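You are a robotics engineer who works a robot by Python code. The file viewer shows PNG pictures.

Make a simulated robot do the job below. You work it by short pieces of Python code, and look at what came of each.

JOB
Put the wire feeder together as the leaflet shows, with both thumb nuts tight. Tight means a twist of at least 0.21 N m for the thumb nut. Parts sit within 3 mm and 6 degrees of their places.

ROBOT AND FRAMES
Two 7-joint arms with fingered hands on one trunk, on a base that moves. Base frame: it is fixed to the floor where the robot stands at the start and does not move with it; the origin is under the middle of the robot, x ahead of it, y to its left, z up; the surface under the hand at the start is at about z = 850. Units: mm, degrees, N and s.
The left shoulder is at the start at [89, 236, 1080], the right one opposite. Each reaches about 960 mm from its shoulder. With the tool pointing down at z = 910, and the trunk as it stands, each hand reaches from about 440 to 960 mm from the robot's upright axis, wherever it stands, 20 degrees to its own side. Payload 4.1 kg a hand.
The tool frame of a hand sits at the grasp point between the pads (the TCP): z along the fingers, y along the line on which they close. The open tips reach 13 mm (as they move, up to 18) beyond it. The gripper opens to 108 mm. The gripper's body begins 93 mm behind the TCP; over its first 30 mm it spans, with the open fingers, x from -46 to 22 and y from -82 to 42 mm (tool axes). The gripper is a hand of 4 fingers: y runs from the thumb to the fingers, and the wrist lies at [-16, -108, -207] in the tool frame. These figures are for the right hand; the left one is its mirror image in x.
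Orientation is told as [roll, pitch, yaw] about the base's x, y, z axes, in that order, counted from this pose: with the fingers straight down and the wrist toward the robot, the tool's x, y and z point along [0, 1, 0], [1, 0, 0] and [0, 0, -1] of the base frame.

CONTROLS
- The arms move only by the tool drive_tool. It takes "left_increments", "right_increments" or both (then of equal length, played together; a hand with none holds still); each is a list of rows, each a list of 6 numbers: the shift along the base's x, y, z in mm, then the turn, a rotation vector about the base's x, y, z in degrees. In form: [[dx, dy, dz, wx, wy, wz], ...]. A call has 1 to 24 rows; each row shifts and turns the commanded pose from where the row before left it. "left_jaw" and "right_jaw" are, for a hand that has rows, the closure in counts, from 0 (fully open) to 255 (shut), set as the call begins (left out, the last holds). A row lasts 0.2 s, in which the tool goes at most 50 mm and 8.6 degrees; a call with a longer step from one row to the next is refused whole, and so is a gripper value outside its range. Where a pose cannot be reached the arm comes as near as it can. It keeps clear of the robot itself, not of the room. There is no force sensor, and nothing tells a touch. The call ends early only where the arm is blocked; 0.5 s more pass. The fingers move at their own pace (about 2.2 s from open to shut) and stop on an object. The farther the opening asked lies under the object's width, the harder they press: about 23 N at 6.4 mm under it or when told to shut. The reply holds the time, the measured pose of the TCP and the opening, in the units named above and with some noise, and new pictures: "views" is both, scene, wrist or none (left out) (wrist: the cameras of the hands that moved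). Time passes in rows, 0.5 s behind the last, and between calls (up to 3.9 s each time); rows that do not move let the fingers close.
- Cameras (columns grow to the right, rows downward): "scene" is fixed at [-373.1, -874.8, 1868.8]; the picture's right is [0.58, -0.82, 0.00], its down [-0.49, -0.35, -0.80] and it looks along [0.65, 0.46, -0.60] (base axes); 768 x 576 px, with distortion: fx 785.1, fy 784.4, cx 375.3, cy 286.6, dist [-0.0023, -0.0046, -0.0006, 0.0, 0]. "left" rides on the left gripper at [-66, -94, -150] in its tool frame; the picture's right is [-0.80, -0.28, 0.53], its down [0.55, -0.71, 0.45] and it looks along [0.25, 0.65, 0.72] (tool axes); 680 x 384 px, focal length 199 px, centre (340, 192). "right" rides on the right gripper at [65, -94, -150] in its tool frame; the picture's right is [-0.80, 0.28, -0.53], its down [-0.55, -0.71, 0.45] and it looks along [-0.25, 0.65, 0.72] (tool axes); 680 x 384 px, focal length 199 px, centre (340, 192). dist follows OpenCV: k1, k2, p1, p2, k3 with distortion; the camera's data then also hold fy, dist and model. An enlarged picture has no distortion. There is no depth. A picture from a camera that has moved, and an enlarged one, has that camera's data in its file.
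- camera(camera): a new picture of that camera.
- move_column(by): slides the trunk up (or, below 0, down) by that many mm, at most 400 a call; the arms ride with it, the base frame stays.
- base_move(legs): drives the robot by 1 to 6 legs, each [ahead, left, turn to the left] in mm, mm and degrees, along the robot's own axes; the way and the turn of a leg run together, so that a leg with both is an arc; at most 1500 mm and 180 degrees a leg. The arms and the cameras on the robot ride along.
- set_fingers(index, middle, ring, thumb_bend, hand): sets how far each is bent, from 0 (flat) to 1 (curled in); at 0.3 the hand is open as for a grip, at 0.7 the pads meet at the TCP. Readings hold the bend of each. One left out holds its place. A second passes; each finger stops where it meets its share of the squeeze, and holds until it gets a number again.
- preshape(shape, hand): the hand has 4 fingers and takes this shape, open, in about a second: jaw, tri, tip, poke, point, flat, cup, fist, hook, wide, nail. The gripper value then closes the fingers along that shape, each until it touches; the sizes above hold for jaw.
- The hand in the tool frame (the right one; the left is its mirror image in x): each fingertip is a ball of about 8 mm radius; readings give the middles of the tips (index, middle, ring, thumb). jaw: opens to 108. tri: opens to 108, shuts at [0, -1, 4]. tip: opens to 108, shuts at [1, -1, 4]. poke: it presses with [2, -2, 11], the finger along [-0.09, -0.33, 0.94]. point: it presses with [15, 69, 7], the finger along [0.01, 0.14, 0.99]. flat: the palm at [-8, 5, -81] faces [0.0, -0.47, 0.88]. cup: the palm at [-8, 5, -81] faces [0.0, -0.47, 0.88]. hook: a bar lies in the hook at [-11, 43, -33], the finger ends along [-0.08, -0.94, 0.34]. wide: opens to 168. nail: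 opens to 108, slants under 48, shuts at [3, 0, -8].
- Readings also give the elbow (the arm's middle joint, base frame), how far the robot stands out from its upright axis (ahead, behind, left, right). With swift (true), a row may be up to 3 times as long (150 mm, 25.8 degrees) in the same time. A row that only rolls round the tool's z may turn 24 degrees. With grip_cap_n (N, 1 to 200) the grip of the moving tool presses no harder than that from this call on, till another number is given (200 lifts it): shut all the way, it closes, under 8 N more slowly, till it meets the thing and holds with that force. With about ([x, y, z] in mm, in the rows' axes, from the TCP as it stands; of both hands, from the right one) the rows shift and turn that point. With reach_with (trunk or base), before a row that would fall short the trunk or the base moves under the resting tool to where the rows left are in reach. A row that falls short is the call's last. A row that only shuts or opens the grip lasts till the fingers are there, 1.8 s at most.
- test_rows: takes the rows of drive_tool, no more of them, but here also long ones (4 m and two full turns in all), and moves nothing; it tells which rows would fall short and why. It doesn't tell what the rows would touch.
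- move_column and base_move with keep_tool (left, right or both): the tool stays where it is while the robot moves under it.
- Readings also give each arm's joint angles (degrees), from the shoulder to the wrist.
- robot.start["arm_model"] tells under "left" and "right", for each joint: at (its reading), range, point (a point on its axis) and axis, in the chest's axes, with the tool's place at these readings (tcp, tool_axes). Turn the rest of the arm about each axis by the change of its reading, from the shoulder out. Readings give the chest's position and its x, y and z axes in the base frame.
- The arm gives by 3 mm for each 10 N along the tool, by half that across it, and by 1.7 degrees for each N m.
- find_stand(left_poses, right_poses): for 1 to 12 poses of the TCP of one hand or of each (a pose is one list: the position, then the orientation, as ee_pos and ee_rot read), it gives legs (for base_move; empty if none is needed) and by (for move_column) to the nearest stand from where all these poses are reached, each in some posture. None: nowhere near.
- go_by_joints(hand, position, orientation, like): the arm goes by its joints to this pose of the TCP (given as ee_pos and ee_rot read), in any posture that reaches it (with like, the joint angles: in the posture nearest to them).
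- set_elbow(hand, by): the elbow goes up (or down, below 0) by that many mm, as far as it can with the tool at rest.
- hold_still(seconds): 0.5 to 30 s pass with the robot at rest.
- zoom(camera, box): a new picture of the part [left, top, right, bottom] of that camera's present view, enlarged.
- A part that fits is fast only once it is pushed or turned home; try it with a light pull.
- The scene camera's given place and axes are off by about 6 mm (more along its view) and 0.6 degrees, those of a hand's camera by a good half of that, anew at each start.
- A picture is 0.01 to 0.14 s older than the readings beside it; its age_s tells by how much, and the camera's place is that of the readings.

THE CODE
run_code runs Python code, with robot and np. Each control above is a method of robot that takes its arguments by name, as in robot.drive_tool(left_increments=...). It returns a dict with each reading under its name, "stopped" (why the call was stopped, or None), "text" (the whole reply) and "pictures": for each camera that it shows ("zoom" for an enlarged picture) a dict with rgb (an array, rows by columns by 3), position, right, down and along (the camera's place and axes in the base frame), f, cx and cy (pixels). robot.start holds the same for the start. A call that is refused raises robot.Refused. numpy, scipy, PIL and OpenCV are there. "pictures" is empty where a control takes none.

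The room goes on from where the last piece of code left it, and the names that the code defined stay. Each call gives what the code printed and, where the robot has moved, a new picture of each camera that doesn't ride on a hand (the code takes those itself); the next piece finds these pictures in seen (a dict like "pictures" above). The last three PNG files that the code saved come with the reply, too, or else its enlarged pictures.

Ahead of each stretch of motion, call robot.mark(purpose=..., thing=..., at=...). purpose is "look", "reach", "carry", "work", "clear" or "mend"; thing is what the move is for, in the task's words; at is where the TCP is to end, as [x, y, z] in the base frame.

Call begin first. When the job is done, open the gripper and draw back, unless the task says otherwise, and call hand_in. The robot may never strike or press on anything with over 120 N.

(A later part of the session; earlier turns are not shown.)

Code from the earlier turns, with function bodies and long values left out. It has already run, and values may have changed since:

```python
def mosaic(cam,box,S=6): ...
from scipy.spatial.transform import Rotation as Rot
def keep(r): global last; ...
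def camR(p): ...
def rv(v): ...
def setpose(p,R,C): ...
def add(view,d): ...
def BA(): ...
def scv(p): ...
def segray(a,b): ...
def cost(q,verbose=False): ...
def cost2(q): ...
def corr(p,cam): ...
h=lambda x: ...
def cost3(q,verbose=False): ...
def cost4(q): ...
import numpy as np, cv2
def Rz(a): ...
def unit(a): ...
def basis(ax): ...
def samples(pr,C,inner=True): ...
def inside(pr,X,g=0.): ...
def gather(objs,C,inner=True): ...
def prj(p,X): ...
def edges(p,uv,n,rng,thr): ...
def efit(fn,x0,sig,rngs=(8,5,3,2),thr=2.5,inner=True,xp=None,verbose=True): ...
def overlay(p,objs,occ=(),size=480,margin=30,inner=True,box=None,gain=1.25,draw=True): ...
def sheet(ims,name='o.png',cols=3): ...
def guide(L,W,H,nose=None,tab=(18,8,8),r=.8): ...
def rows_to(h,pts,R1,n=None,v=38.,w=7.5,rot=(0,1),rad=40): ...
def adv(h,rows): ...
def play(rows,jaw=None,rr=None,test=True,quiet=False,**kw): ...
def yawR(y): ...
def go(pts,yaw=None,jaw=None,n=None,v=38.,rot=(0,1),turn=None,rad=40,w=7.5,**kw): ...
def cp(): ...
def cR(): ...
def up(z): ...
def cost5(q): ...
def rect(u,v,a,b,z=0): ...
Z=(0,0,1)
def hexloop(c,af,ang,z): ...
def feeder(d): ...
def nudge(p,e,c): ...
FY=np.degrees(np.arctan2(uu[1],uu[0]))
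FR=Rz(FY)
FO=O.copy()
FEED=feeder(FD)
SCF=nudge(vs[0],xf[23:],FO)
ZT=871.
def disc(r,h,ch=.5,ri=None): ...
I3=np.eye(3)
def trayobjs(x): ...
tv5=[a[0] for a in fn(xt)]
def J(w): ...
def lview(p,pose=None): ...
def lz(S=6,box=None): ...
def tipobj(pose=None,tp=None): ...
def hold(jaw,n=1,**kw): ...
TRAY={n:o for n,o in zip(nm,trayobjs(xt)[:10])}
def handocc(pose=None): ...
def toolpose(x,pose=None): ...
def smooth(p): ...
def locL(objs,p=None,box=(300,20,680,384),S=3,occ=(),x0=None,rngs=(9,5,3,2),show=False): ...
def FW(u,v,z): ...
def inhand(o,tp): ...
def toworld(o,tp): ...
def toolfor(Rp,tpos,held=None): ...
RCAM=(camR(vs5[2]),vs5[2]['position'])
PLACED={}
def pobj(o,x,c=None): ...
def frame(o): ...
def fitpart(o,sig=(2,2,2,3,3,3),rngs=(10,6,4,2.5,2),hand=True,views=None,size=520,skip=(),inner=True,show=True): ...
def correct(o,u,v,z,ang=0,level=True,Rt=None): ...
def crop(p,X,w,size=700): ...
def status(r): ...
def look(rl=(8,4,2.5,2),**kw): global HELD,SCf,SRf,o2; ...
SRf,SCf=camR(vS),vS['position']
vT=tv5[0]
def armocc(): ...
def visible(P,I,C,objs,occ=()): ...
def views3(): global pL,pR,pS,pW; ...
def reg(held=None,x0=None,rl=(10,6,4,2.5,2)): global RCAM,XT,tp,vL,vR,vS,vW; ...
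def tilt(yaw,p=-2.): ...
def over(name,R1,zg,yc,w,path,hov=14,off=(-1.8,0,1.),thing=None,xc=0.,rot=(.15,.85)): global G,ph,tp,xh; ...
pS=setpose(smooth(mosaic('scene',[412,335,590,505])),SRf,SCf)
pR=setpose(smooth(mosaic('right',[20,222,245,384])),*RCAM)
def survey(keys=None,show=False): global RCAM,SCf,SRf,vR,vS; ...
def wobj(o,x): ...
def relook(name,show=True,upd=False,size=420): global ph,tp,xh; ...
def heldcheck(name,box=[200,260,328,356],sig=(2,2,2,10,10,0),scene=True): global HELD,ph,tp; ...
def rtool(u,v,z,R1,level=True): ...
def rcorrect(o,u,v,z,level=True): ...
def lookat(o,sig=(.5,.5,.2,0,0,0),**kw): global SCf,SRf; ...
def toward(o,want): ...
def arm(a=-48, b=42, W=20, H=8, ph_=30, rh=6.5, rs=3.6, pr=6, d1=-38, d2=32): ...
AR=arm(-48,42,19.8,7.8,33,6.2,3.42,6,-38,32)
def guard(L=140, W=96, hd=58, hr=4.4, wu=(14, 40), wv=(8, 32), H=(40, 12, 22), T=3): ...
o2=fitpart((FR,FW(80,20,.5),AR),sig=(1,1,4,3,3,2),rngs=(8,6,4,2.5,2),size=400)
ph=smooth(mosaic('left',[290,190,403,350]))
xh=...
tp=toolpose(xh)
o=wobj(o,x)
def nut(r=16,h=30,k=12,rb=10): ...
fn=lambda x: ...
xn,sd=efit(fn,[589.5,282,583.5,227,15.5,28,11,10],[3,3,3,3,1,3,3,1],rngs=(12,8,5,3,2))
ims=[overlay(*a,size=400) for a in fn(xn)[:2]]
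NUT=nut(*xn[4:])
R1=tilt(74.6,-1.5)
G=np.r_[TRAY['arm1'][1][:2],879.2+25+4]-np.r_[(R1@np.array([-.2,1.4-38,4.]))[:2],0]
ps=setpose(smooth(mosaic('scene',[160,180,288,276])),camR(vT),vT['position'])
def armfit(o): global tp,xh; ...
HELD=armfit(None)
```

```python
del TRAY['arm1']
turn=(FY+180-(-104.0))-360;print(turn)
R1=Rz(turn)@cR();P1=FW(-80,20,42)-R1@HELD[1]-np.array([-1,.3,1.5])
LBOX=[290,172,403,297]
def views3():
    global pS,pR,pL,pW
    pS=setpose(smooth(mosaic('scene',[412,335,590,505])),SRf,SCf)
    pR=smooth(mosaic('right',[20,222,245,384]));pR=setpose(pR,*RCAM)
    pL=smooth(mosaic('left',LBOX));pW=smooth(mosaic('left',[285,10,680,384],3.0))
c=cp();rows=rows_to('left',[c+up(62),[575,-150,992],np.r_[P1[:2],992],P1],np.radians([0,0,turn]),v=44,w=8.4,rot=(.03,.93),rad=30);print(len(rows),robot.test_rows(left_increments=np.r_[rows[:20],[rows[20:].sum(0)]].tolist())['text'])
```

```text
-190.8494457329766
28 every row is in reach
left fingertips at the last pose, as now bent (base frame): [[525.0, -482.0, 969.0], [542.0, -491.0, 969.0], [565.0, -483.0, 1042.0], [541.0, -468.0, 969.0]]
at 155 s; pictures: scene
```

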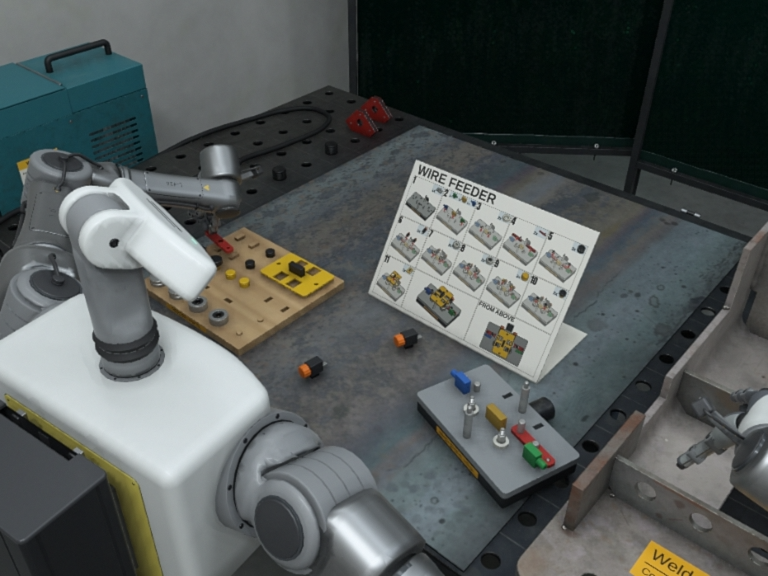

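```python
def longmove(pts,turn,n=24,head=(2.,6.5),tail=(6.5,3.),rad=30,tiltto=None):
    rows=rows_to('left',pts,np.zeros(3),n=n,rad=rad);a=abs(turn);w=np.r_[head,np.full(n-len(head)-len(tail),(a-sum(head)-sum(tail))/(n-len(head)-len(tail))),tail]
    rows[:,5]=np.sign(turn)*w;print('max',np.linalg.norm(rows[:,:3],axis=1).max(),w.max());return rows
rows=longmove([c+up(62),[575,-150,992],np.r_[P1[:2],992],P1],turn,head=(2.5,7.5),tail=(7,3.5))
play(rows);LBOX=[290,185,403,350]
look(rl=(12,8,4,2.5,2),rngs=(20,14,10,6,4,2.5,2),sig=(3,3,3,5,5,5))
```

```text
max 39.11097696312801 8.517472286648829
t160.3  cmd[ 538.3 -476.9  972.2] yaw -116.2 err[-3.  -1.5  0.9] open 5.0 tips [[-9.3, 8.0, 4.0], [9.2, 9.1, 3.9], [-1.5, -11.1, 3.8]] q [86, 16, -72, 72, 115, -63, -51] 
 fit [(658, 823), (248, 344)] tool-cmd [-2.59 -1.55  2.35 -0.28 -0.07 -0.24] sd [0.06 0.06 0.1 ]
 fit [(690, 901)] scene [-0.01 -0.    0.    0.   -0.   -0.01] fit [(725, 890)] right [ 0.12 -0.12 -0.15 -0.04  0.    0.01]
 fit [(88, 95), (13, 21), (112, 114)] d [-0.12  2.22  0.05  1.25  0.7  -2.57] sd [0.03 0.05 0.08 0.38 0.16 0.09] 
  pose in feeder [-77.76  21.99  42.75] [  1.8   -2.78 177.38]
  in hand [  1.61 -36.54  29.58]
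at 160 s; pictures: scene, o.png
```

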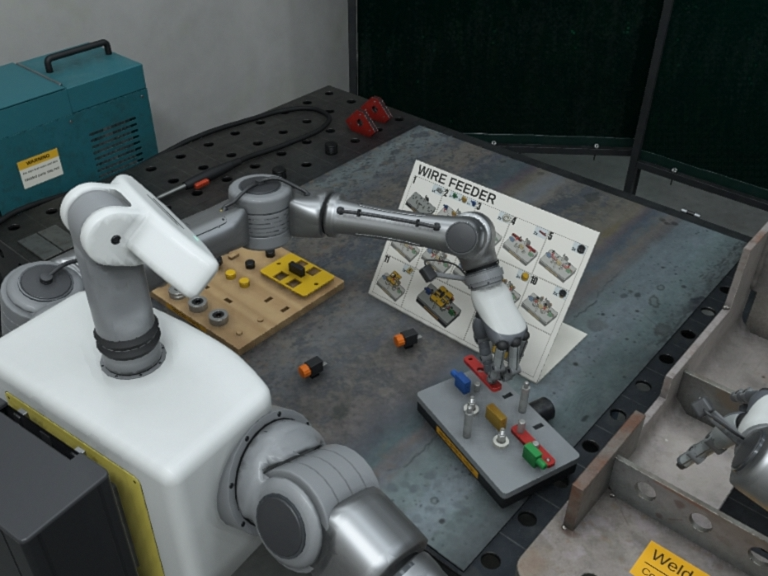

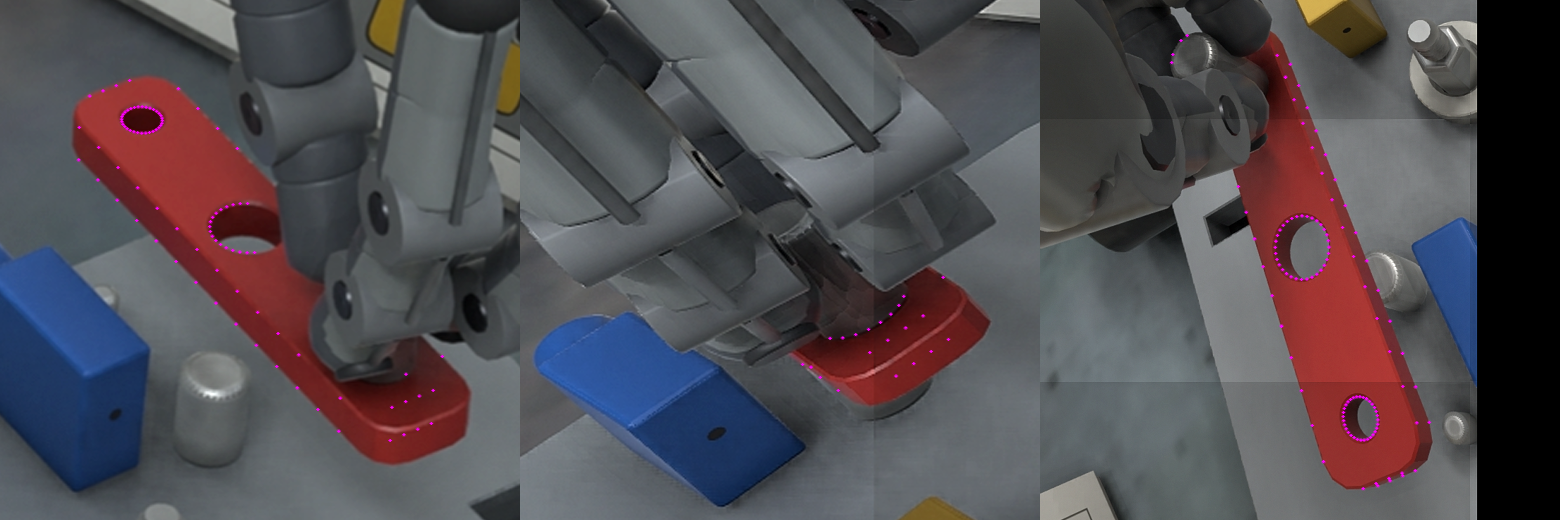

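```python
AR=arm(-52,42,19.8,7.8,33,6.2,3.42,6,-38,32);HELD=(HELD[0],HELD[1],AR);PLACED['armR']=PLACED['armR'][:2]+(AR,)
P1,R1=correct(o2,-80,20,31,ang=180)
play(np.r_[rows_to('left',[P1],R1,n=3),[[0,0,-6,0,0,0]]*2])
look(size=420)
```

```text
t162.0  cmd[ 539.2 -476.6  946.8] yaw -113.6 err[-2.  -2.3  0.5] open 5.4 tips [[-10.3, 8.2, 4.4], [9.2, 9.1, 3.9], [-0.8, -11.0, 1.7]] q [86, 14, -74, 71, 113, -63, -48] 
 fit [(608, 761), (169, 268)] tool-cmd [-2.7  -1.88  2.4   0.01  0.05 -0.4 ] sd [0.04 0.04 0.11]
 fit [(685, 870)] scene [-0.01 -0.01  0.   -0.    0.    0.01] fit [(691, 865)] right [-0.13 -0.5   0.15  0.03 -0.01 -0.02]
 fit [(85, 92), (15, 20), (88, 112)] d [ 0.29  1.26 -1.6  -0.91 -0.9  -1.94] sd [0.03 0.05 0.09 0.43 0.15 0.09] 
  pose in feeder [-79.32  21.13  17.6 ] [ -1.14  -0.66 177.9 ]
  in hand [  2.76 -36.04  31.13]
at 162 s; pictures: scene, o.png
```

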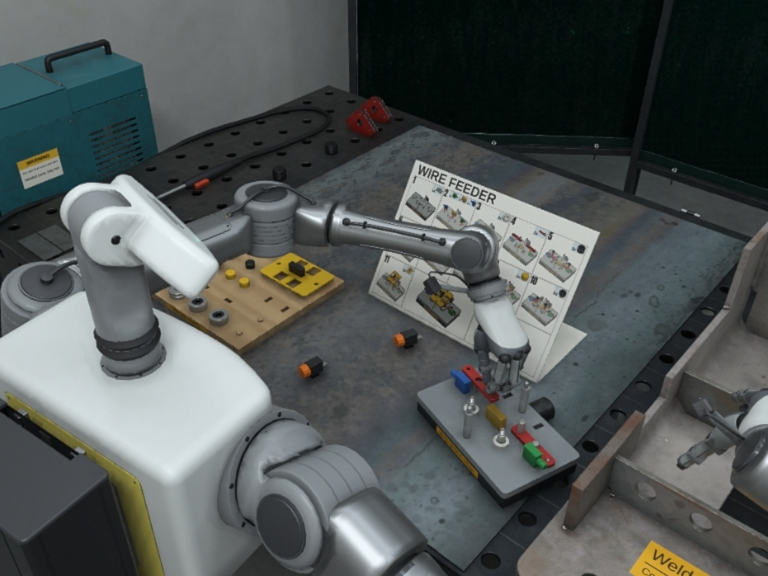

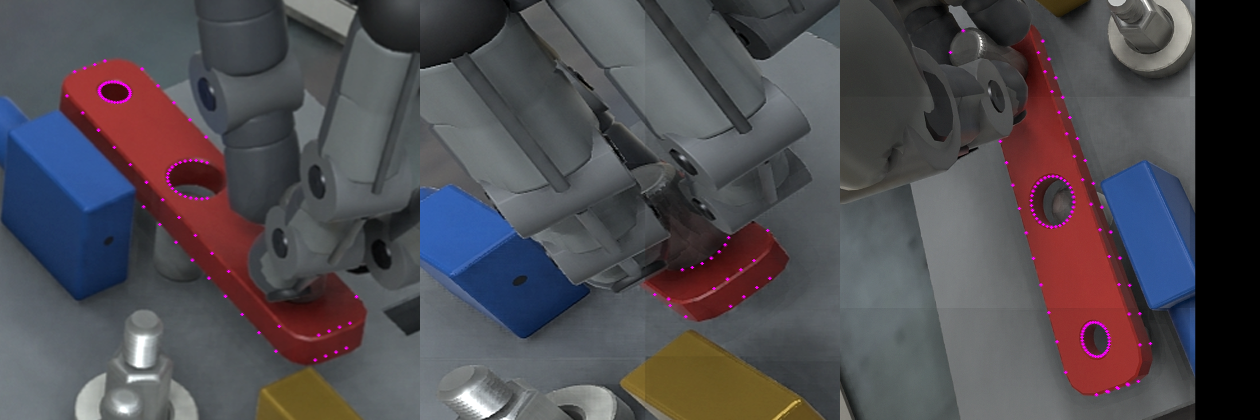

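```python
P1,R1=correct(o2,-80,20,17.3,ang=180)
play(np.r_[rows_to('left',[P1],R1,n=2),[[0,0,-3.2,0,0,0]]*2])
look(size=420)
```

```text
t164.0  cmd[ 539.  -476.1  939.6] yaw -111.5 err[-1.4 -0.7  1.1] open 4.2 tips [[-10.3, 8.2, 4.4], [9.2, 9.1, 3.9], [-0.9, -10.5, 2.4]] q [86, 15, -76, 73, 112, -59, -45] 
 fit [(578, 751), (161, 260)] tool-cmd [-1.88 -0.49  1.48 -0.18  0.13 -0.29] sd [0.03 0.04 0.09]
 fit [(674, 861)] scene [-0.01  0.    0.    0.   -0.    0.  ] fit [(694, 863)] right [ 0.04 -0.05  0.    0.01  0.   -0.  ]
 fit [(29, 86), (16, 22), (68, 100)] d [ 0.7  -1.29  1.02 -1.21  1.83  1.72] sd [0.05 0.07 0.12 0.62 0.2  0.12] 
  pose in feeder [-81.11  18.58  10.87] [  -1.22    1.6  -178.16]
  in hand [  1.22 -35.77  30.11]
at 164 s; pictures: scene, o.png
```

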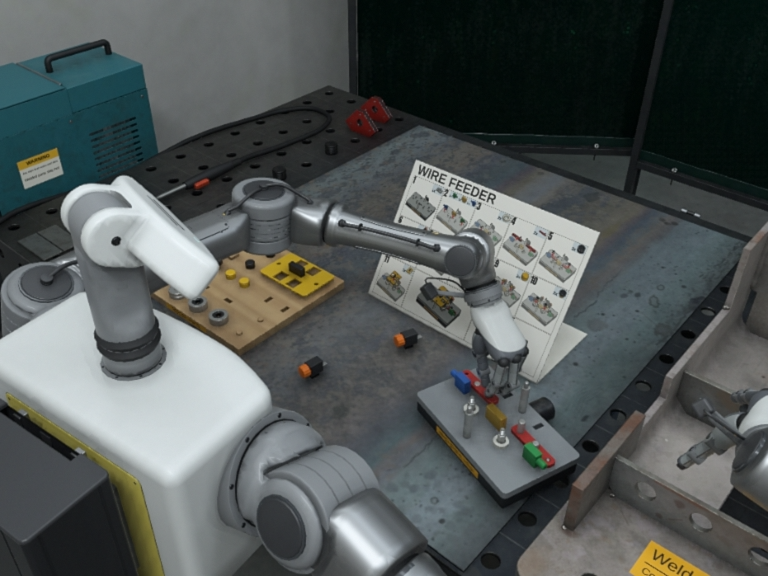

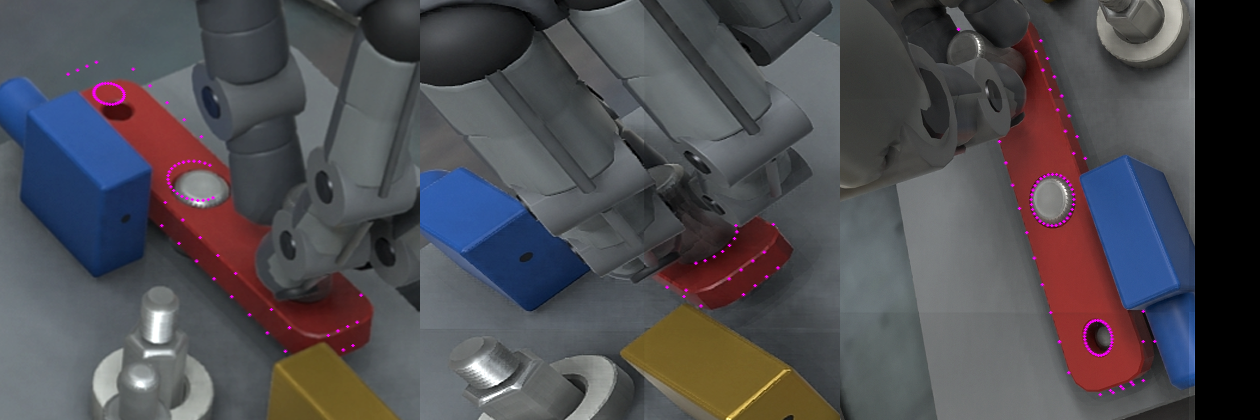

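```python
o2=fitpart((FR@rv(np.radians([0,-2,0]))@Rz(180),FW(-80,20,9),AR),sig=(.5,.5,3,3,3,3),rngs=(10,6,4,2.5,2),size=420);HELD=inhand(o2,tp)
print('small hole',FR.T@(o2[1]+o2[0]@np.array([32,0,0])-FO),'tool',FR.T@(tp[0]-FO))
```

```text
fit [(67, 79), (12, 22), (90, 97)] d [-0.15 -0.04 -1.01 -0.33 -1.96 -0.44] sd [0.04 0.06 0.1  0.48 0.19 0.1 ] 
  pose in feeder [-79.81  19.9    8.01] [ -0.35  -3.96 179.56]
small hole [-111.73   20.14    5.8 ] tool [-44.5   19.75  39.95]
at 164 s; pictures: o.png
```

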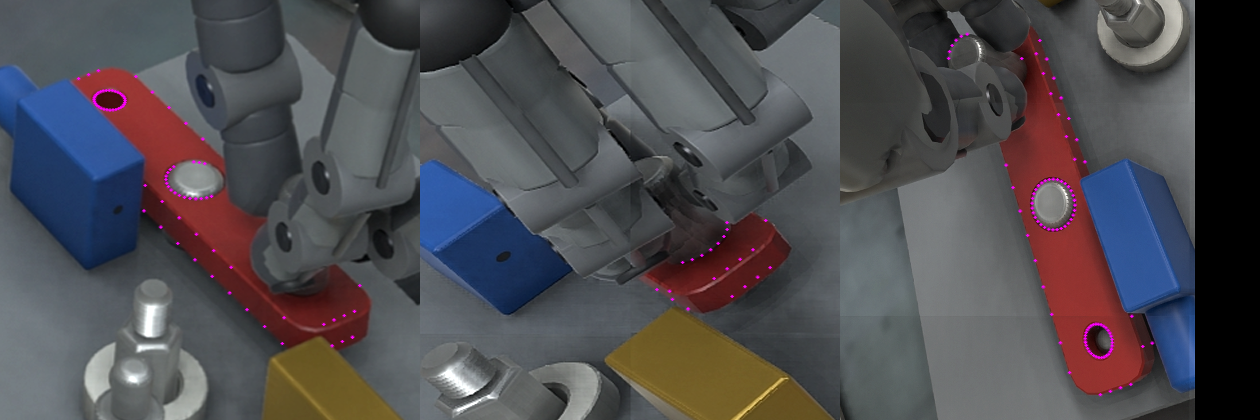

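```python
go([cp()+FR@np.array([1.3,.1,-10.6])],n=5)
views3();reg(None,x0=XT);o2=fitpart((FR@Rz(180),FW(-80,20,.5),AR),sig=(.5,.5,3,3,3,3),rngs=(10,6,4,2.5,2),size=420)
```

```text
t165.5  cmd[ 538.6 -477.4  929. ] yaw -111.5 err[-2.  -0.7 -0.3] open 2.7 tips [[-9.5, 7.4, 3.9], [9.2, 7.8, 4.3], [-0.9, -10.5, 2.4]] q [85, 15, -76, 73, 111, -58, -46] 
 fit [(616, 799), (189, 322)] tool-cmd [-2.84 -0.84  1.98 -0.21  0.13 -0.29] sd [0.02 0.03 0.07]
 fit [(680, 873)] scene [-0.   -0.01  0.   -0.    0.    0.01] fit [(686, 864)] right [-0.03  0.12 -0.07 -0.   -0.    0.  ]
 fit [(43, 53), (10, 17), (43, 79)] d [ 0.21 -0.11 -0.4   0.13  0.25 -0.53] sd [0.04 0.07 0.12 0.79 0.2  0.14] 
  pose in feeder [-79.83  19.91   0.1 ] [  0.13   0.25 179.47]
at 166 s; pictures: scene, o.png
```

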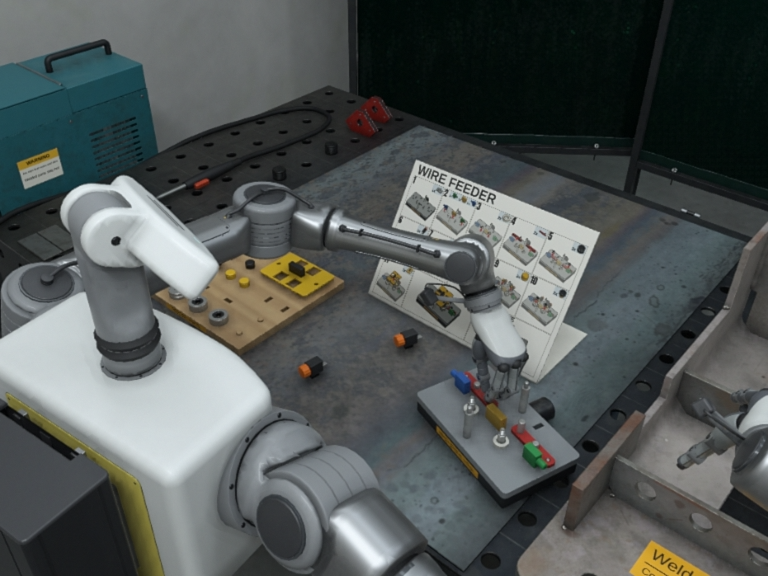

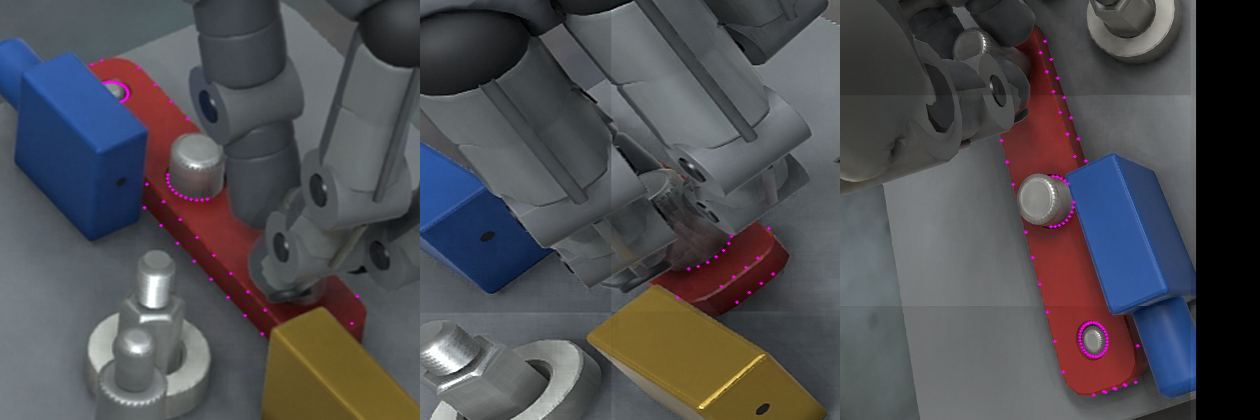

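```python
PLACED['armL']=o2;LBOX=[290,172,403,297]
c=cp();robot.mark(purpose='clear',thing='second red pressure arm',at=(c+up(70)).round().tolist())
hold(J(17),grip_cap_n=200)
CAP=disc(10.9,13.8,1.2)
for k in('bc1','bc2','yc1','yc2'):TRAY[k]=(I3,TRAY[k][1],CAP)
over('bc2',tilt(-25,-1.5),ZT+15.2,0.9,31,[c+up(75)],thing='black cap',hov=16,off=np.array([-.8,1.2,-.5]),rot=(.1,.85))
```

```text
t166.8  cmd[ 538.6 -477.4  929. ] yaw -111.5 err[-2.1 -0.8 -0.5] open 16.5 tips [[-9.3, 15.9, 4.3], [9.8, 16.4, 5.6], [0.2, -17.5, 3.6]] q [85, 15, -76, 73, 111, -58, -46] 
t171.4  cmd[691.6 162.1 902.7] yaw -25.0 err[-1.7  0.3  1. ] open 28.7 tips [[-8.7, 22.0, 3.9], [9.7, 22.2, 5.7], [0.7, -22.2, 3.5]] q [68, 70, -84, 77, 102, -31, -10] 
 fit [(463, 516), (92, 107)] tool-cmd [-0.75  1.29  0.65 -0.04 -0.06 -0.48 -0.06 -0.07] [0.03 0.03 0.07]
at 171 s; pictures: scene, o.png
```

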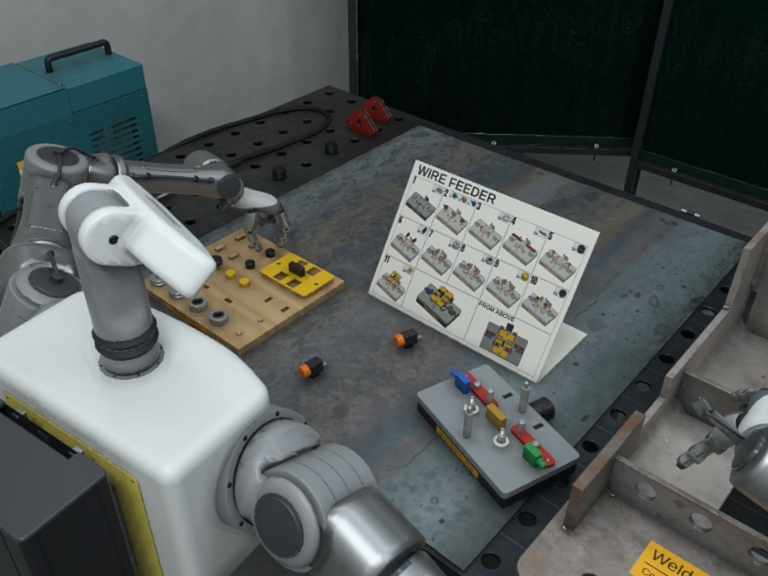

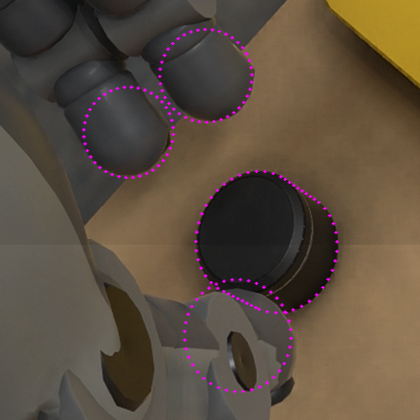

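```python
def pick(name,cap,dz=-.7,lift=(3,6,8),sig=(1.5,1.5,.7,4,4,0),thing=None,at=None,jaw=None,size=380):
    global HELD,tp,ph
    go([G-xh[:3]+up(dz)],n=4,jaw=jaw,quiet=True);hold(255,n=2,grip_cap_n=cap)
    relook(name,show=False,upd=True);HELD=inhand(TRAY[name],tp);print('in hand',HELD[1])
    robot.mark(purpose='carry',thing=thing,at=np.round(at).tolist())
    play([[0,0,z,0,0,0] for z in lift])
    ph=smooth(mosaic('left',LBOX));tp=toolpose(xh);o=toworld(HELD,tp)
    x,sd=efit(lambda x:[(lview(ph,tp),[wobj(o,x)],[handocc(tp)])],np.zeros(6),sig,rngs=(12,8,4,2.5,2));print(x,sd);HELD=inhand(wobj(o,x),tp)
    sheet([overlay(lview(ph,tp),[wobj(o,x)],[handocc(tp)],size=size,margin=70)])
pick('bc2',7,thing='black cap',at=FW(80,20,23))
```

```text
t174.5  cmd[691.5 162.  884.8] yaw -25.0 err[-1.7 -1.9  1.3] open 14.7 tips [[-9.1, 13.9, 4.2], [9.8, 14.4, 5.1], [-0.2, -17.1, 3.2]] q [68, 69, -86, 76, 103, -29, -10] 
 fit [(410, 478), (65, 88)] tool-cmd [-1.45  0.17  0.72 -0.01  0.02 -0.49 -1.22 -0.01] [0.04 0.03 0.1 ]
in hand [ 0.79 -0.32 14.57]
t175.6  cmd[691.5 162.  901.8] yaw -25.0 err[-2.5 -0.5  1. ] open 13.2 tips [[-9.1, 13.9, 4.2], [9.8, 14.4, 5.1], [0.4, -17.8, 4.1]] q [69, 70, -85, 78, 103, -30, -9] 
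 fit [(15, 15)] [-0.54 -0.29 -0.17 -2.06  0.4   0.  ] [0.5  0.11 0.55 2.8  3.41 0.  ]
at 176 s; pictures: scene, o.png
```

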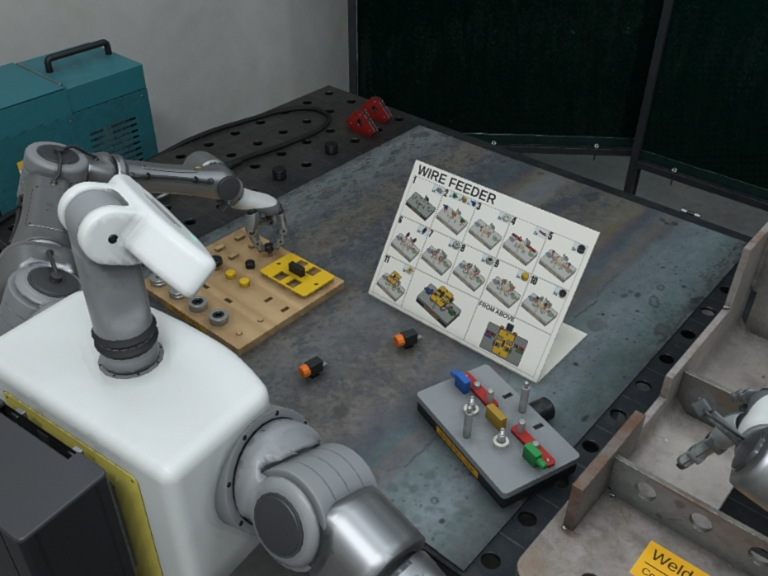

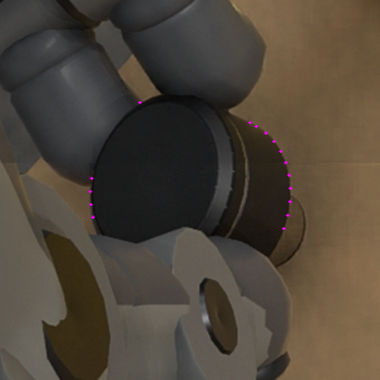

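```python
del TRAY['bc2']
def capm(r=10.9,h=13.8,rt=9.8,zs=9.): return disc(r,h,1.2)+[('circ',(0,0,h+.05),rt),('circ',(0,0,zs),r+.1)]
o=toworld(HELD,tp)
x,sd=efit(lambda x:[(lview(ph,tp),[wobj((o[0],o[1],capm(rt=x[6],zs=x[7])),x)],[handocc(tp)])],[0,0,0,0,0,0,9.8,9],[.5,.5,.3,2,2,0,.5,2],rngs=(8,4,2.5,2));print(x,sd)
CAP=capm(rt=x[6],zs=x[7]);HELD=inhand(wobj((o[0],o[1],CAP),x),tp)
for k in('bc1','yc1','yc2'):TRAY[k]=(I3,TRAY[k][1],CAP)
P1,R1=rtool(80,20,23,tilt(-70,-1.5),level=False);P1-=np.array([-1.2,-.7,1.8])
c=cp();rows=rows_to('left',[c+up(55),np.r_[FW(-130,10,0)[:2],1000],np.r_[P1[:2],1000],P1],R1,n=24,rad=35,rot=(.1,.8));play(rows)
look(rl=(12,8,4,2.5,2),sig=(2,2,2,3,3,0),size=400)
```

```text
fit [(30, 36)] [-0.03  0.04 -0.03 -0.13 -1.25  0.   10.25 10.87] [0.24 0.09 0.26 0.88 1.3  0.   0.14 0.42]
t181.6  cmd[ 486.1 -589.3  937.1] yaw -70.0 err[-3.  -1.9  0.7] open 14.1 tips [[-11.0, 13.9, 3.7], [9.9, 13.6, 4.8], [0.0, -16.4, 3.0]] q [90, 9, -89, 89, 62, -41, 42] 
 fit [(363, 425), (155, 214)] tool-cmd [-3.05 -1.69  2.04  0.11  0.33 -0.28] sd [0.06 0.05 0.09]
 fit [(552, 736)] scene [ 0.03 -0.02  0.   -0.    0.   -0.02] fit [(372, 518)] right [ 0.01 -0.1   0.06  0.01  0.01  0.01]
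 fit [(30, 33), (26, 33), (25, 31)] d [-0.09  0.04  0.59  0.15  1.48  0.  ] sd [0.08 0.11 0.13 0.65 0.73 0.  ] 
  pose in feeder [81.33 18.72 23.83] [-0.12 -0.89 70.04]
  in hand [ 0.5  -0.8  14.17]
at 182 s; pictures: scene, o.png
```

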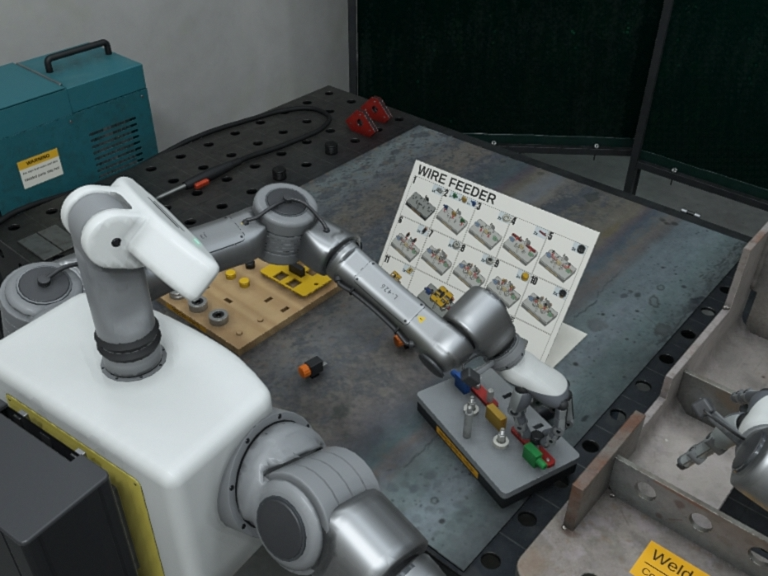

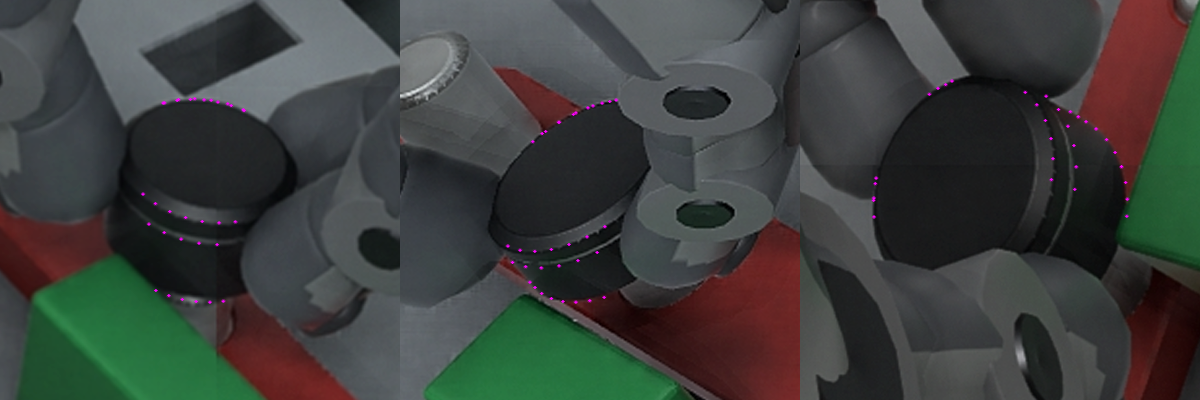

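```python
def capm(z1=12.8,z2=10.3,h=13.9): return disc(10.9,h,1.1)+[('circ',(0,0,z1),10.97),('circ',(0,0,z2),10.97)]
oc=[(FR,FO,FEED),handocc(tp)]+list(PLACED.values())
x,sd=efit(lambda x:[(v,[pobj((o2[0],o2[1],capm(*x[6:8])),x)],oc) for v in(vS,vR,vL)],[0,0,0,0,0,0,12.8,10.3],[1,1,1,2,2,0,1,1],rngs=(4,2.5,2));print(x,sd)
CAP=capm(*x[6:8]);o2=pobj((o2[0],o2[1],CAP),x);HELD=inhand(o2,tp);print(frame(o2))
for k in('bc1','yc1','yc2'):TRAY[k]=(I3,TRAY[k][1],CAP)
P1,R1=rcorrect(o2,80,20,19,level=False)
play(np.r_[rows_to('left',[P1],R1,n=2),[[0,0,-3.5,0,0,0]]*2])
look(sig=(2,2,2,3,3,0),size=360)
```

```text
fit [(21, 23), (22, 25), (22, 26)] [-0.12  0.24 -0.29 -1.25 -0.88  0.   11.69 10.75] [0.13 0.14 0.16 1.07 1.05 0.   0.41 0.38]
(array([81.37, 18.75, 23.55]), array([-1.37, -1.77, 70.03]))
t182.9  cmd[ 487.8 -588.6  925.6] yaw -70.0 err[-1.9 -1.5  0.3] open 13.7 tips [[-11.0, 13.9, 3.7], [9.9, 13.6, 4.8], [0.0, -16.4, 3.0]] q [89, 9, -90, 88, 61, -40, 41] 
 fit [(322, 394), (141, 206)] tool-cmd [-2.63 -1.21  2.29 -0.08  0.31 -0.34] sd [0.05 0.03 0.09]
 fit [(504, 698)] scene [ 0.01  0.01  0.   -0.    0.   -0.01] fit [(378, 493)] right [-0.2  -0.1  -0.02 -0.02  0.01  0.  ]
 fit [(16, 18), (24, 26), (12, 21)] d [ 0.04  0.08  0.01 -0.76 -1.79  0.  ] sd [0.13 0.12 0.18 0.79 0.88 0.  ] 
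  pose in feeder [79.78 20.15 12.27] [-2.04 -3.73 69.92]
  in hand [ 0.21 -0.55 14.43]
at 183 s; pictures: scene, o.png
```

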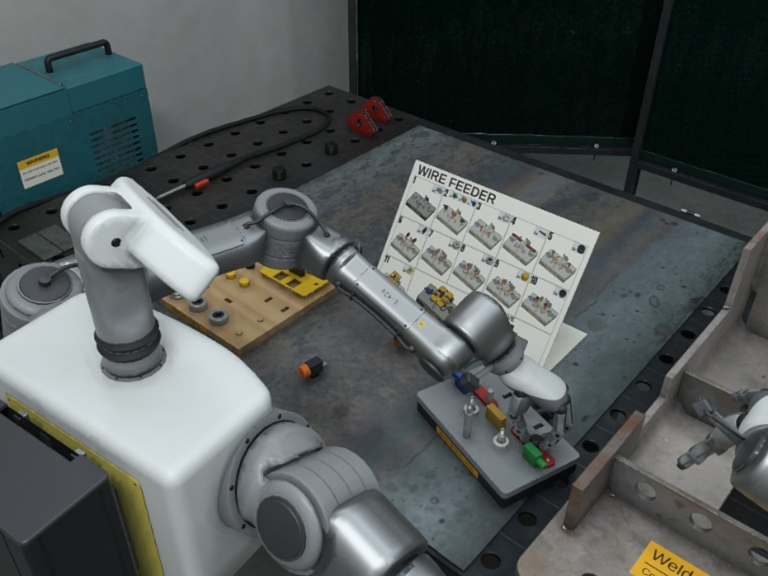

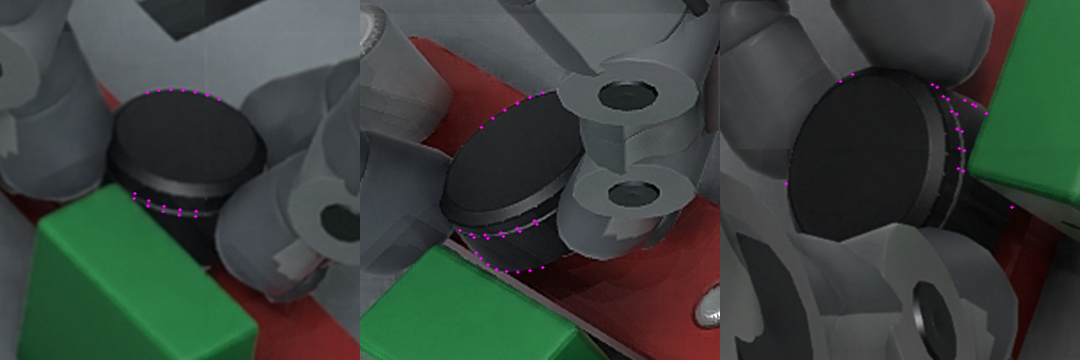

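```python
CAP=capm(13.1,10.9);HELD=(HELD[0],HELD[1],CAP)
for k in('bc1','yc1','yc2'):TRAY[k]=(I3,TRAY[k][1],CAP)
robot.mark(purpose='work',thing='black cap, press home',at=(cp()-up(7)).round().tolist())
x0=XT.copy();play([[0,0,-2.4,0,0,0]]*3,grip_cap_n=12)
look(sig=(1,1,3,3,3,0),size=360);print('give',XT[:3]-x0[:3])
```

```text
t184.0  cmd[ 487.8 -588.6  918.4] yaw -70.0 err[-2.2 -3.   1.9] open 12.7 tips [[-9.0, 14.3, 4.9], [9.0, 14.5, 5.1], [0.0, -16.4, 2.7]] q [88, 8, -90, 88, 61, -40, 41] 
 fit [(312, 381), (146, 201)] tool-cmd [-3.06 -0.9   5.32 -0.91 -0.32 -0.52] sd [0.05 0.03 0.09]
 fit [(328, 659)] scene [-0.76  0.65 -0.   -0.   -0.    0.04] fit [(271, 475)] right [-0.71  1.34 -1.06 -0.28 -0.21 -0.1 ]
 fit [(22, 22), (23, 33), (12, 15)] d [ 0.64  0.13  0.95 -0.29  1.96  0.  ] sd [0.13 0.14 0.18 0.89 0.97 0.  ] 
  pose in feeder [80.11 19.94  9.03] [-1.43 -2.26 69.77]
  in hand [ 0.05 -0.24 13.51]
give [-0.43  0.31  3.02]
at 185 s; pictures: scene, o.png
```

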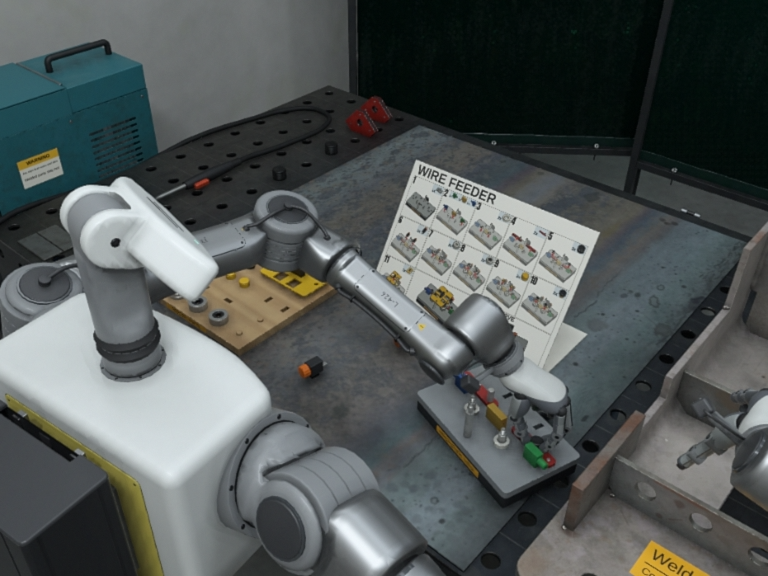

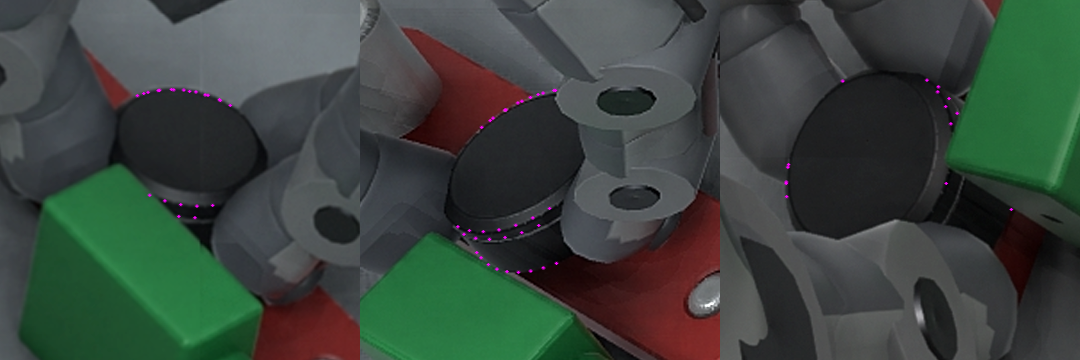

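```python
st=[(FR,FO,FEED)]+list(PLACED.values());oc=[handocc(tp),o2]
p0=setpose(pS,camR(SCF),SCF['position'])
e,sd=efit(lambda x:[(nudge(pS,x,FO),st,oc)],np.zeros(6),[2,2,2,1,1,1],rngs=(12,8,5,3,2));print(e,sd,'in feeder axes',FR.T@e[:3],FR.T@e[3:])
v_=nudge(pS,e,FO);sheet([overlay(v_,st,oc,size=800,margin=20),overlay(vR,st,oc,size=800,margin=0,draw=False)])
```

```text
fit [(477, 691)] [-1.61  0.01  0.74 -0.7  -0.55 -0.15] [0.43 0.18 0.47 0.05 0.06 0.03] in feeder axes [ 0.67 -1.47  0.74] [ 0.8  -0.41 -0.15]
at 185 s; pictures: o.png
```

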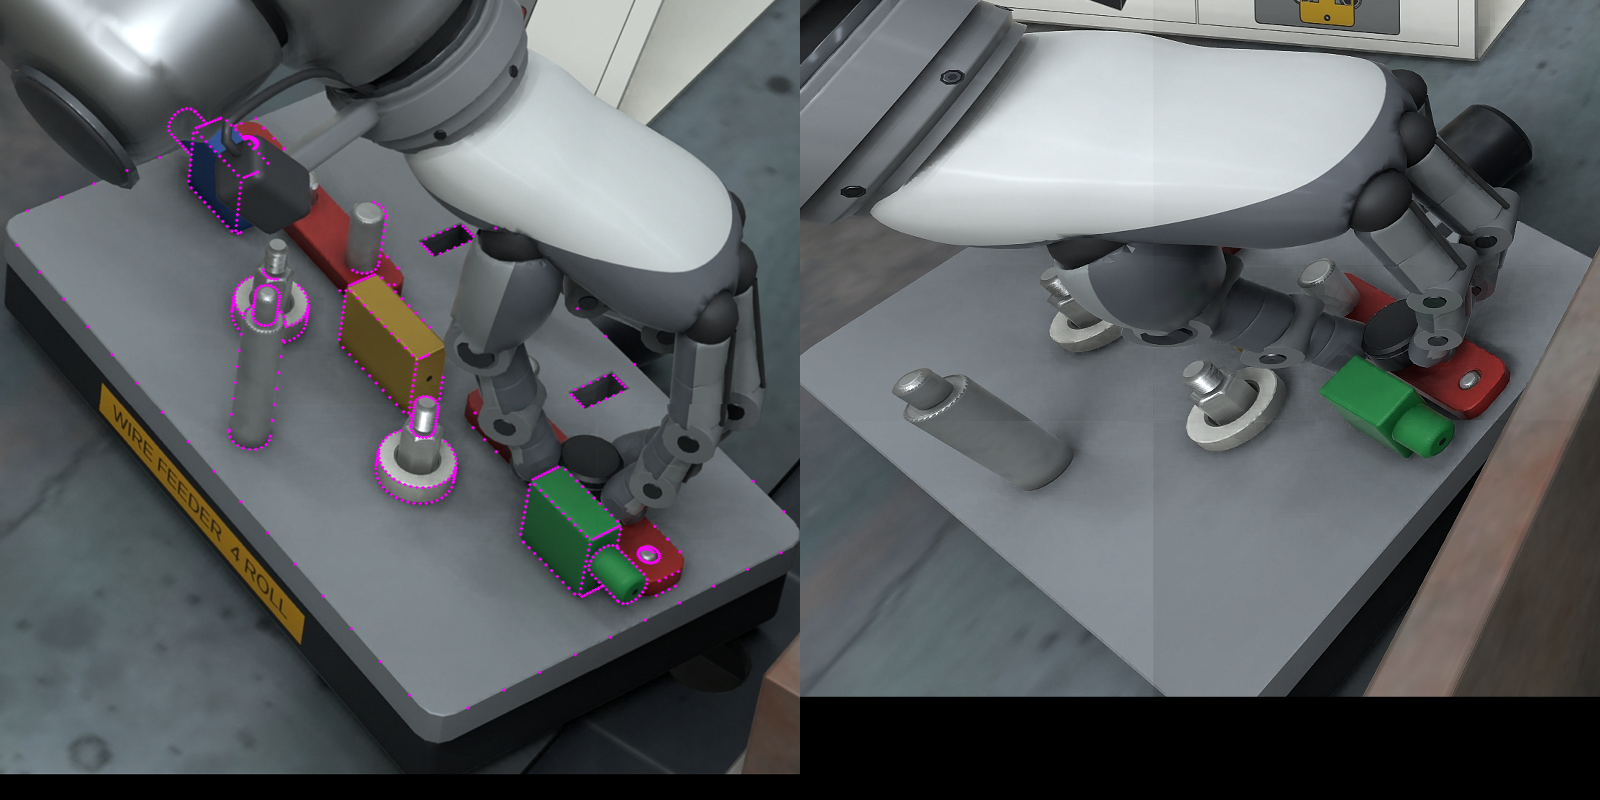

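```python
def reg(held=None,x0=None,rl=(10,6,4,2.5,2),loose=False):
    global vS,vR,vL,vW,tp,RCAM,XT
    st=[(FR,FO,FEED)]+list(PLACED.values())
    def oc(t_): return [handocc(t_)]+([toworld(held,t_)] if held else [])
    XT,sd=efit(lambda x:[(lview(p,toolpose(x)),st,oc(toolpose(x))) for p in(pW,pL)],np.zeros(6) if x0 is None else x0,[3,3,3,.4,.4,.4],rngs=rl,xp=np.zeros(6));tp=toolpose(XT);vL=lview(pL,tp);vW=lview(pW,tp);print('tool-cmd',XT,'sd',sd[:3])
    e,sd=efit(lambda x:[(nudge(pS,x,FO),st,oc(tp))],np.zeros(6),[1,1,.4,.5,.5,.5] if loose else [.5,.5,.03,.02,.02,.2],rngs=(12,8,5,3,2) if loose else (4,3,2));vS=nudge(pS,e,FO);print('scene',e,end='')
    e,sd=efit(lambda x:[(nudge(pR,x,FO),st,oc(tp))],np.zeros(6),[2,2,1,.5,.5,.5] if loose else [2,2,1,.1,.1,.2],rngs=(12,7,4,3,2));vR=nudge(pR,e,FO);RCAM=(camR(vR),vR['position']);print('right',e)
pR=setpose(pR,*RCAM);pS=setpose(pS,SRf,SCf);reg(HELD,x0=XT,loose=True);SRf,SCf=camR(vS),vS['position'];o2=fitpart(o2,sig=(1,1,3,3,3,0),size=360)
```

```text
fit [(314, 382), (145, 202)] tool-cmd [-3.05 -0.91  5.3  -0.91 -0.31 -0.52] sd [0.05 0.03 0.08]
 fit [(475, 689)] scene [-0.35 -0.45  0.2  -0.68 -0.57 -0.17] fit [(355, 478)] right [-0.23 -0.86  1.   -0.49 -0.4  -0.11]
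 fit [(22, 22), (30, 36), (13, 16)] d [-0.03 -0.05  0.24 -0.6   0.6   0.  ] sd [0.13 0.13 0.19 0.69 0.85 0.  ] 
  pose in feeder [79.97 19.79  9.27] [-2.04 -1.66 69.79]
at 185 s; pictures: o.png
```

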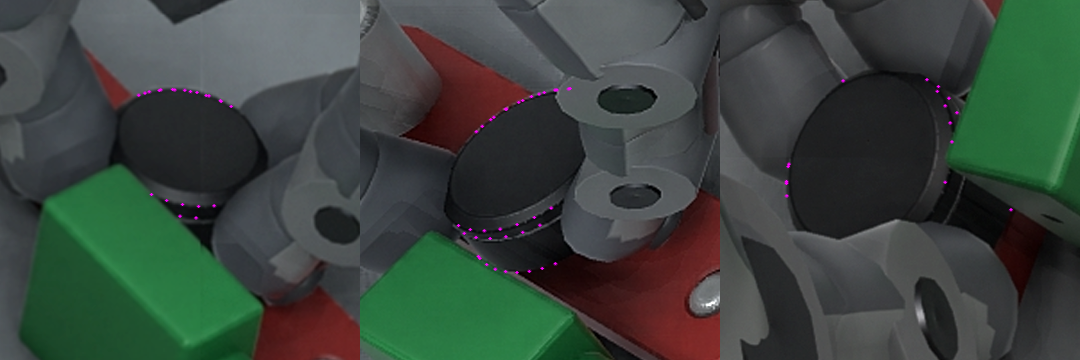

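```python
play([[0,0,3,0,0,0],[0,0,0,0,0,0]],jaw=J(28),grip_cap_n=200)
views3();reg(None,x0=XT-np.r_[0,0,3,-.8,-.6,0],loose=True);SRf,SCf=camR(vS),vS['position'];o2=fitpart(o2,sig=(1,1,3,3,3,0),size=450)
```

```text
t186.0  cmd[ 487.8 -588.6  921.4] yaw -70.0 err[-1.   0.1  0.6] open 18.6 tips [[-10.0, 17.2, 4.5], [8.8, 18.3, 5.2], [1.1, -20.3, 3.6]] q [88, 9, -90, 88, 61, -40, 41] 
 fit [(307, 395), (141, 218)] tool-cmd [-2.39 -1.19  2.5  -0.1   0.28 -0.55] sd [0.05 0.03 0.09]
 fit [(482, 690)] scene [ 0.29 -0.96  0.07  0.67  0.58 -0.1 ] fit [(371, 512)] right [ 0.58 -0.94  0.13  0.78  0.6  -0.03]
 fit [(45, 50), (55, 63), (52, 60)] d [ 0.19  0.01  0.22 -0.06  0.94  0.  ] sd [0.05 0.06 0.09 0.43 0.53 0.  ] 
  pose in feeder [80.   19.79  9.49] [-2.09 -0.71 69.82]
at 186 s; pictures: scene, o.png
```

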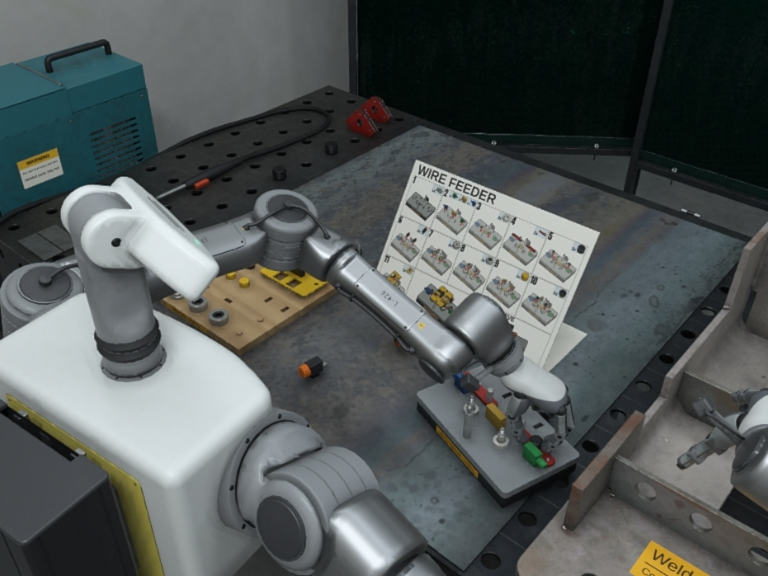

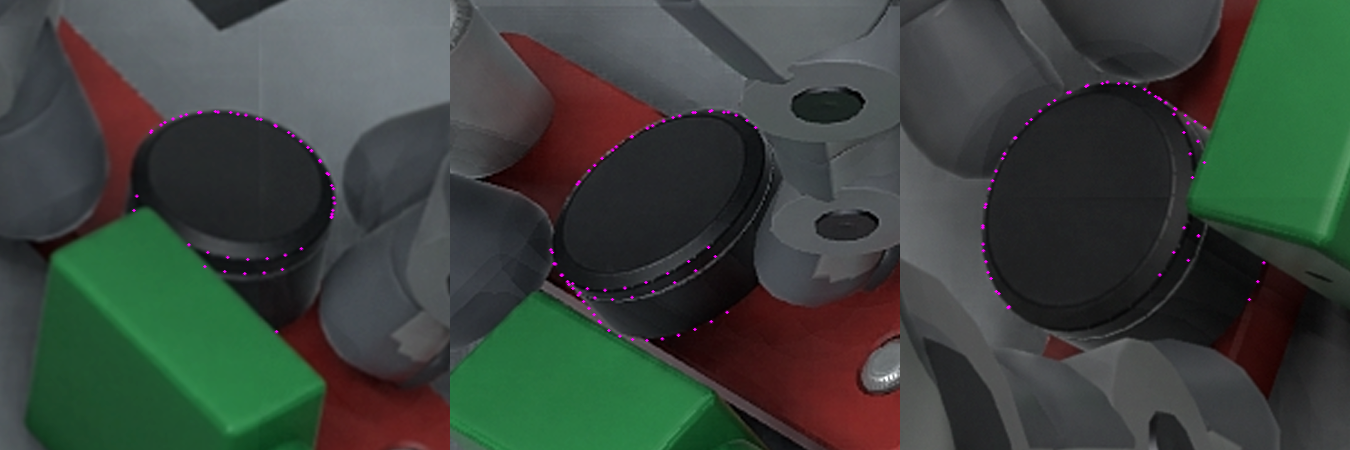

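```python
def thumbpress(u,v,ztop,depth,R1=None,lift=None,jaw=None,ty=-25.):
    """press with the thumb's tip on the point u,v,ztop"""
    R1=cR() if R1 is None else R1;T=FW(u,v,ztop)-R1@np.array([.7,ty,14.3])-XT[:3];c=cp();zt=max(T[2]+7,c[2]+(lift or 0))
    go([np.r_[c[:2],zt],np.r_[T[:2],zt],T+up(2)],yaw=R1,v=14,rad=7,jaw=jaw,quiet=True)
    n=int(np.ceil((depth+2)/2.5));play([[0,0,-(depth+2)/n,0,0,0]]*n);return T
robot.mark(purpose='work',thing='black cap, press home',at=FW(98,38,32).round().tolist())
x0=XT.copy();T=thumbpress(80,20,23.4,7)
views3();reg(None,x0=XT+np.r_[0,0,5,-.8,-.6,0],loose=True);SRf,SCf=camR(vS),vS['position'];o2=fitpart(o2,sig=(1,1,3,3,3,0),size=450);print('give',XT[:3]-x0[:3])
```

```text
t188.6  cmd[ 495.2 -611.9  930. ] yaw -70.0 err[-0.2 -2.1  6.6] open 26.7 tips [[-9.0, 21.4, 4.0], [8.8, 20.9, 6.4], [1.0, -20.8, 3.3]] q [91, 5, -89, 82, 66, -40, 38] 
 fit [(309, 429), (128, 191)] tool-cmd [-2.18 -1.01  8.86 -0.66 -0.41 -0.49] sd [0.06 0.05 0.12]
 fit [(608, 842)] scene [-0.77  0.72 -0.02 -0.97 -0.65  0.01] fit [(539, 719)] right [-0.95  1.02 -0.04 -0.99 -0.69  0.  ]
 fit [(46, 48), (57, 66), (43, 61)] d [0.1  0.06 0.15 0.89 0.24 0.  ] sd [0.04 0.05 0.12 0.47 0.43 0.  ] 
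  pose in feeder [80.06 20.01  9.63] [-1.2  -0.47 69.83]
give [0.21 0.18 6.36]
at 189 s; pictures: scene, o.png
```

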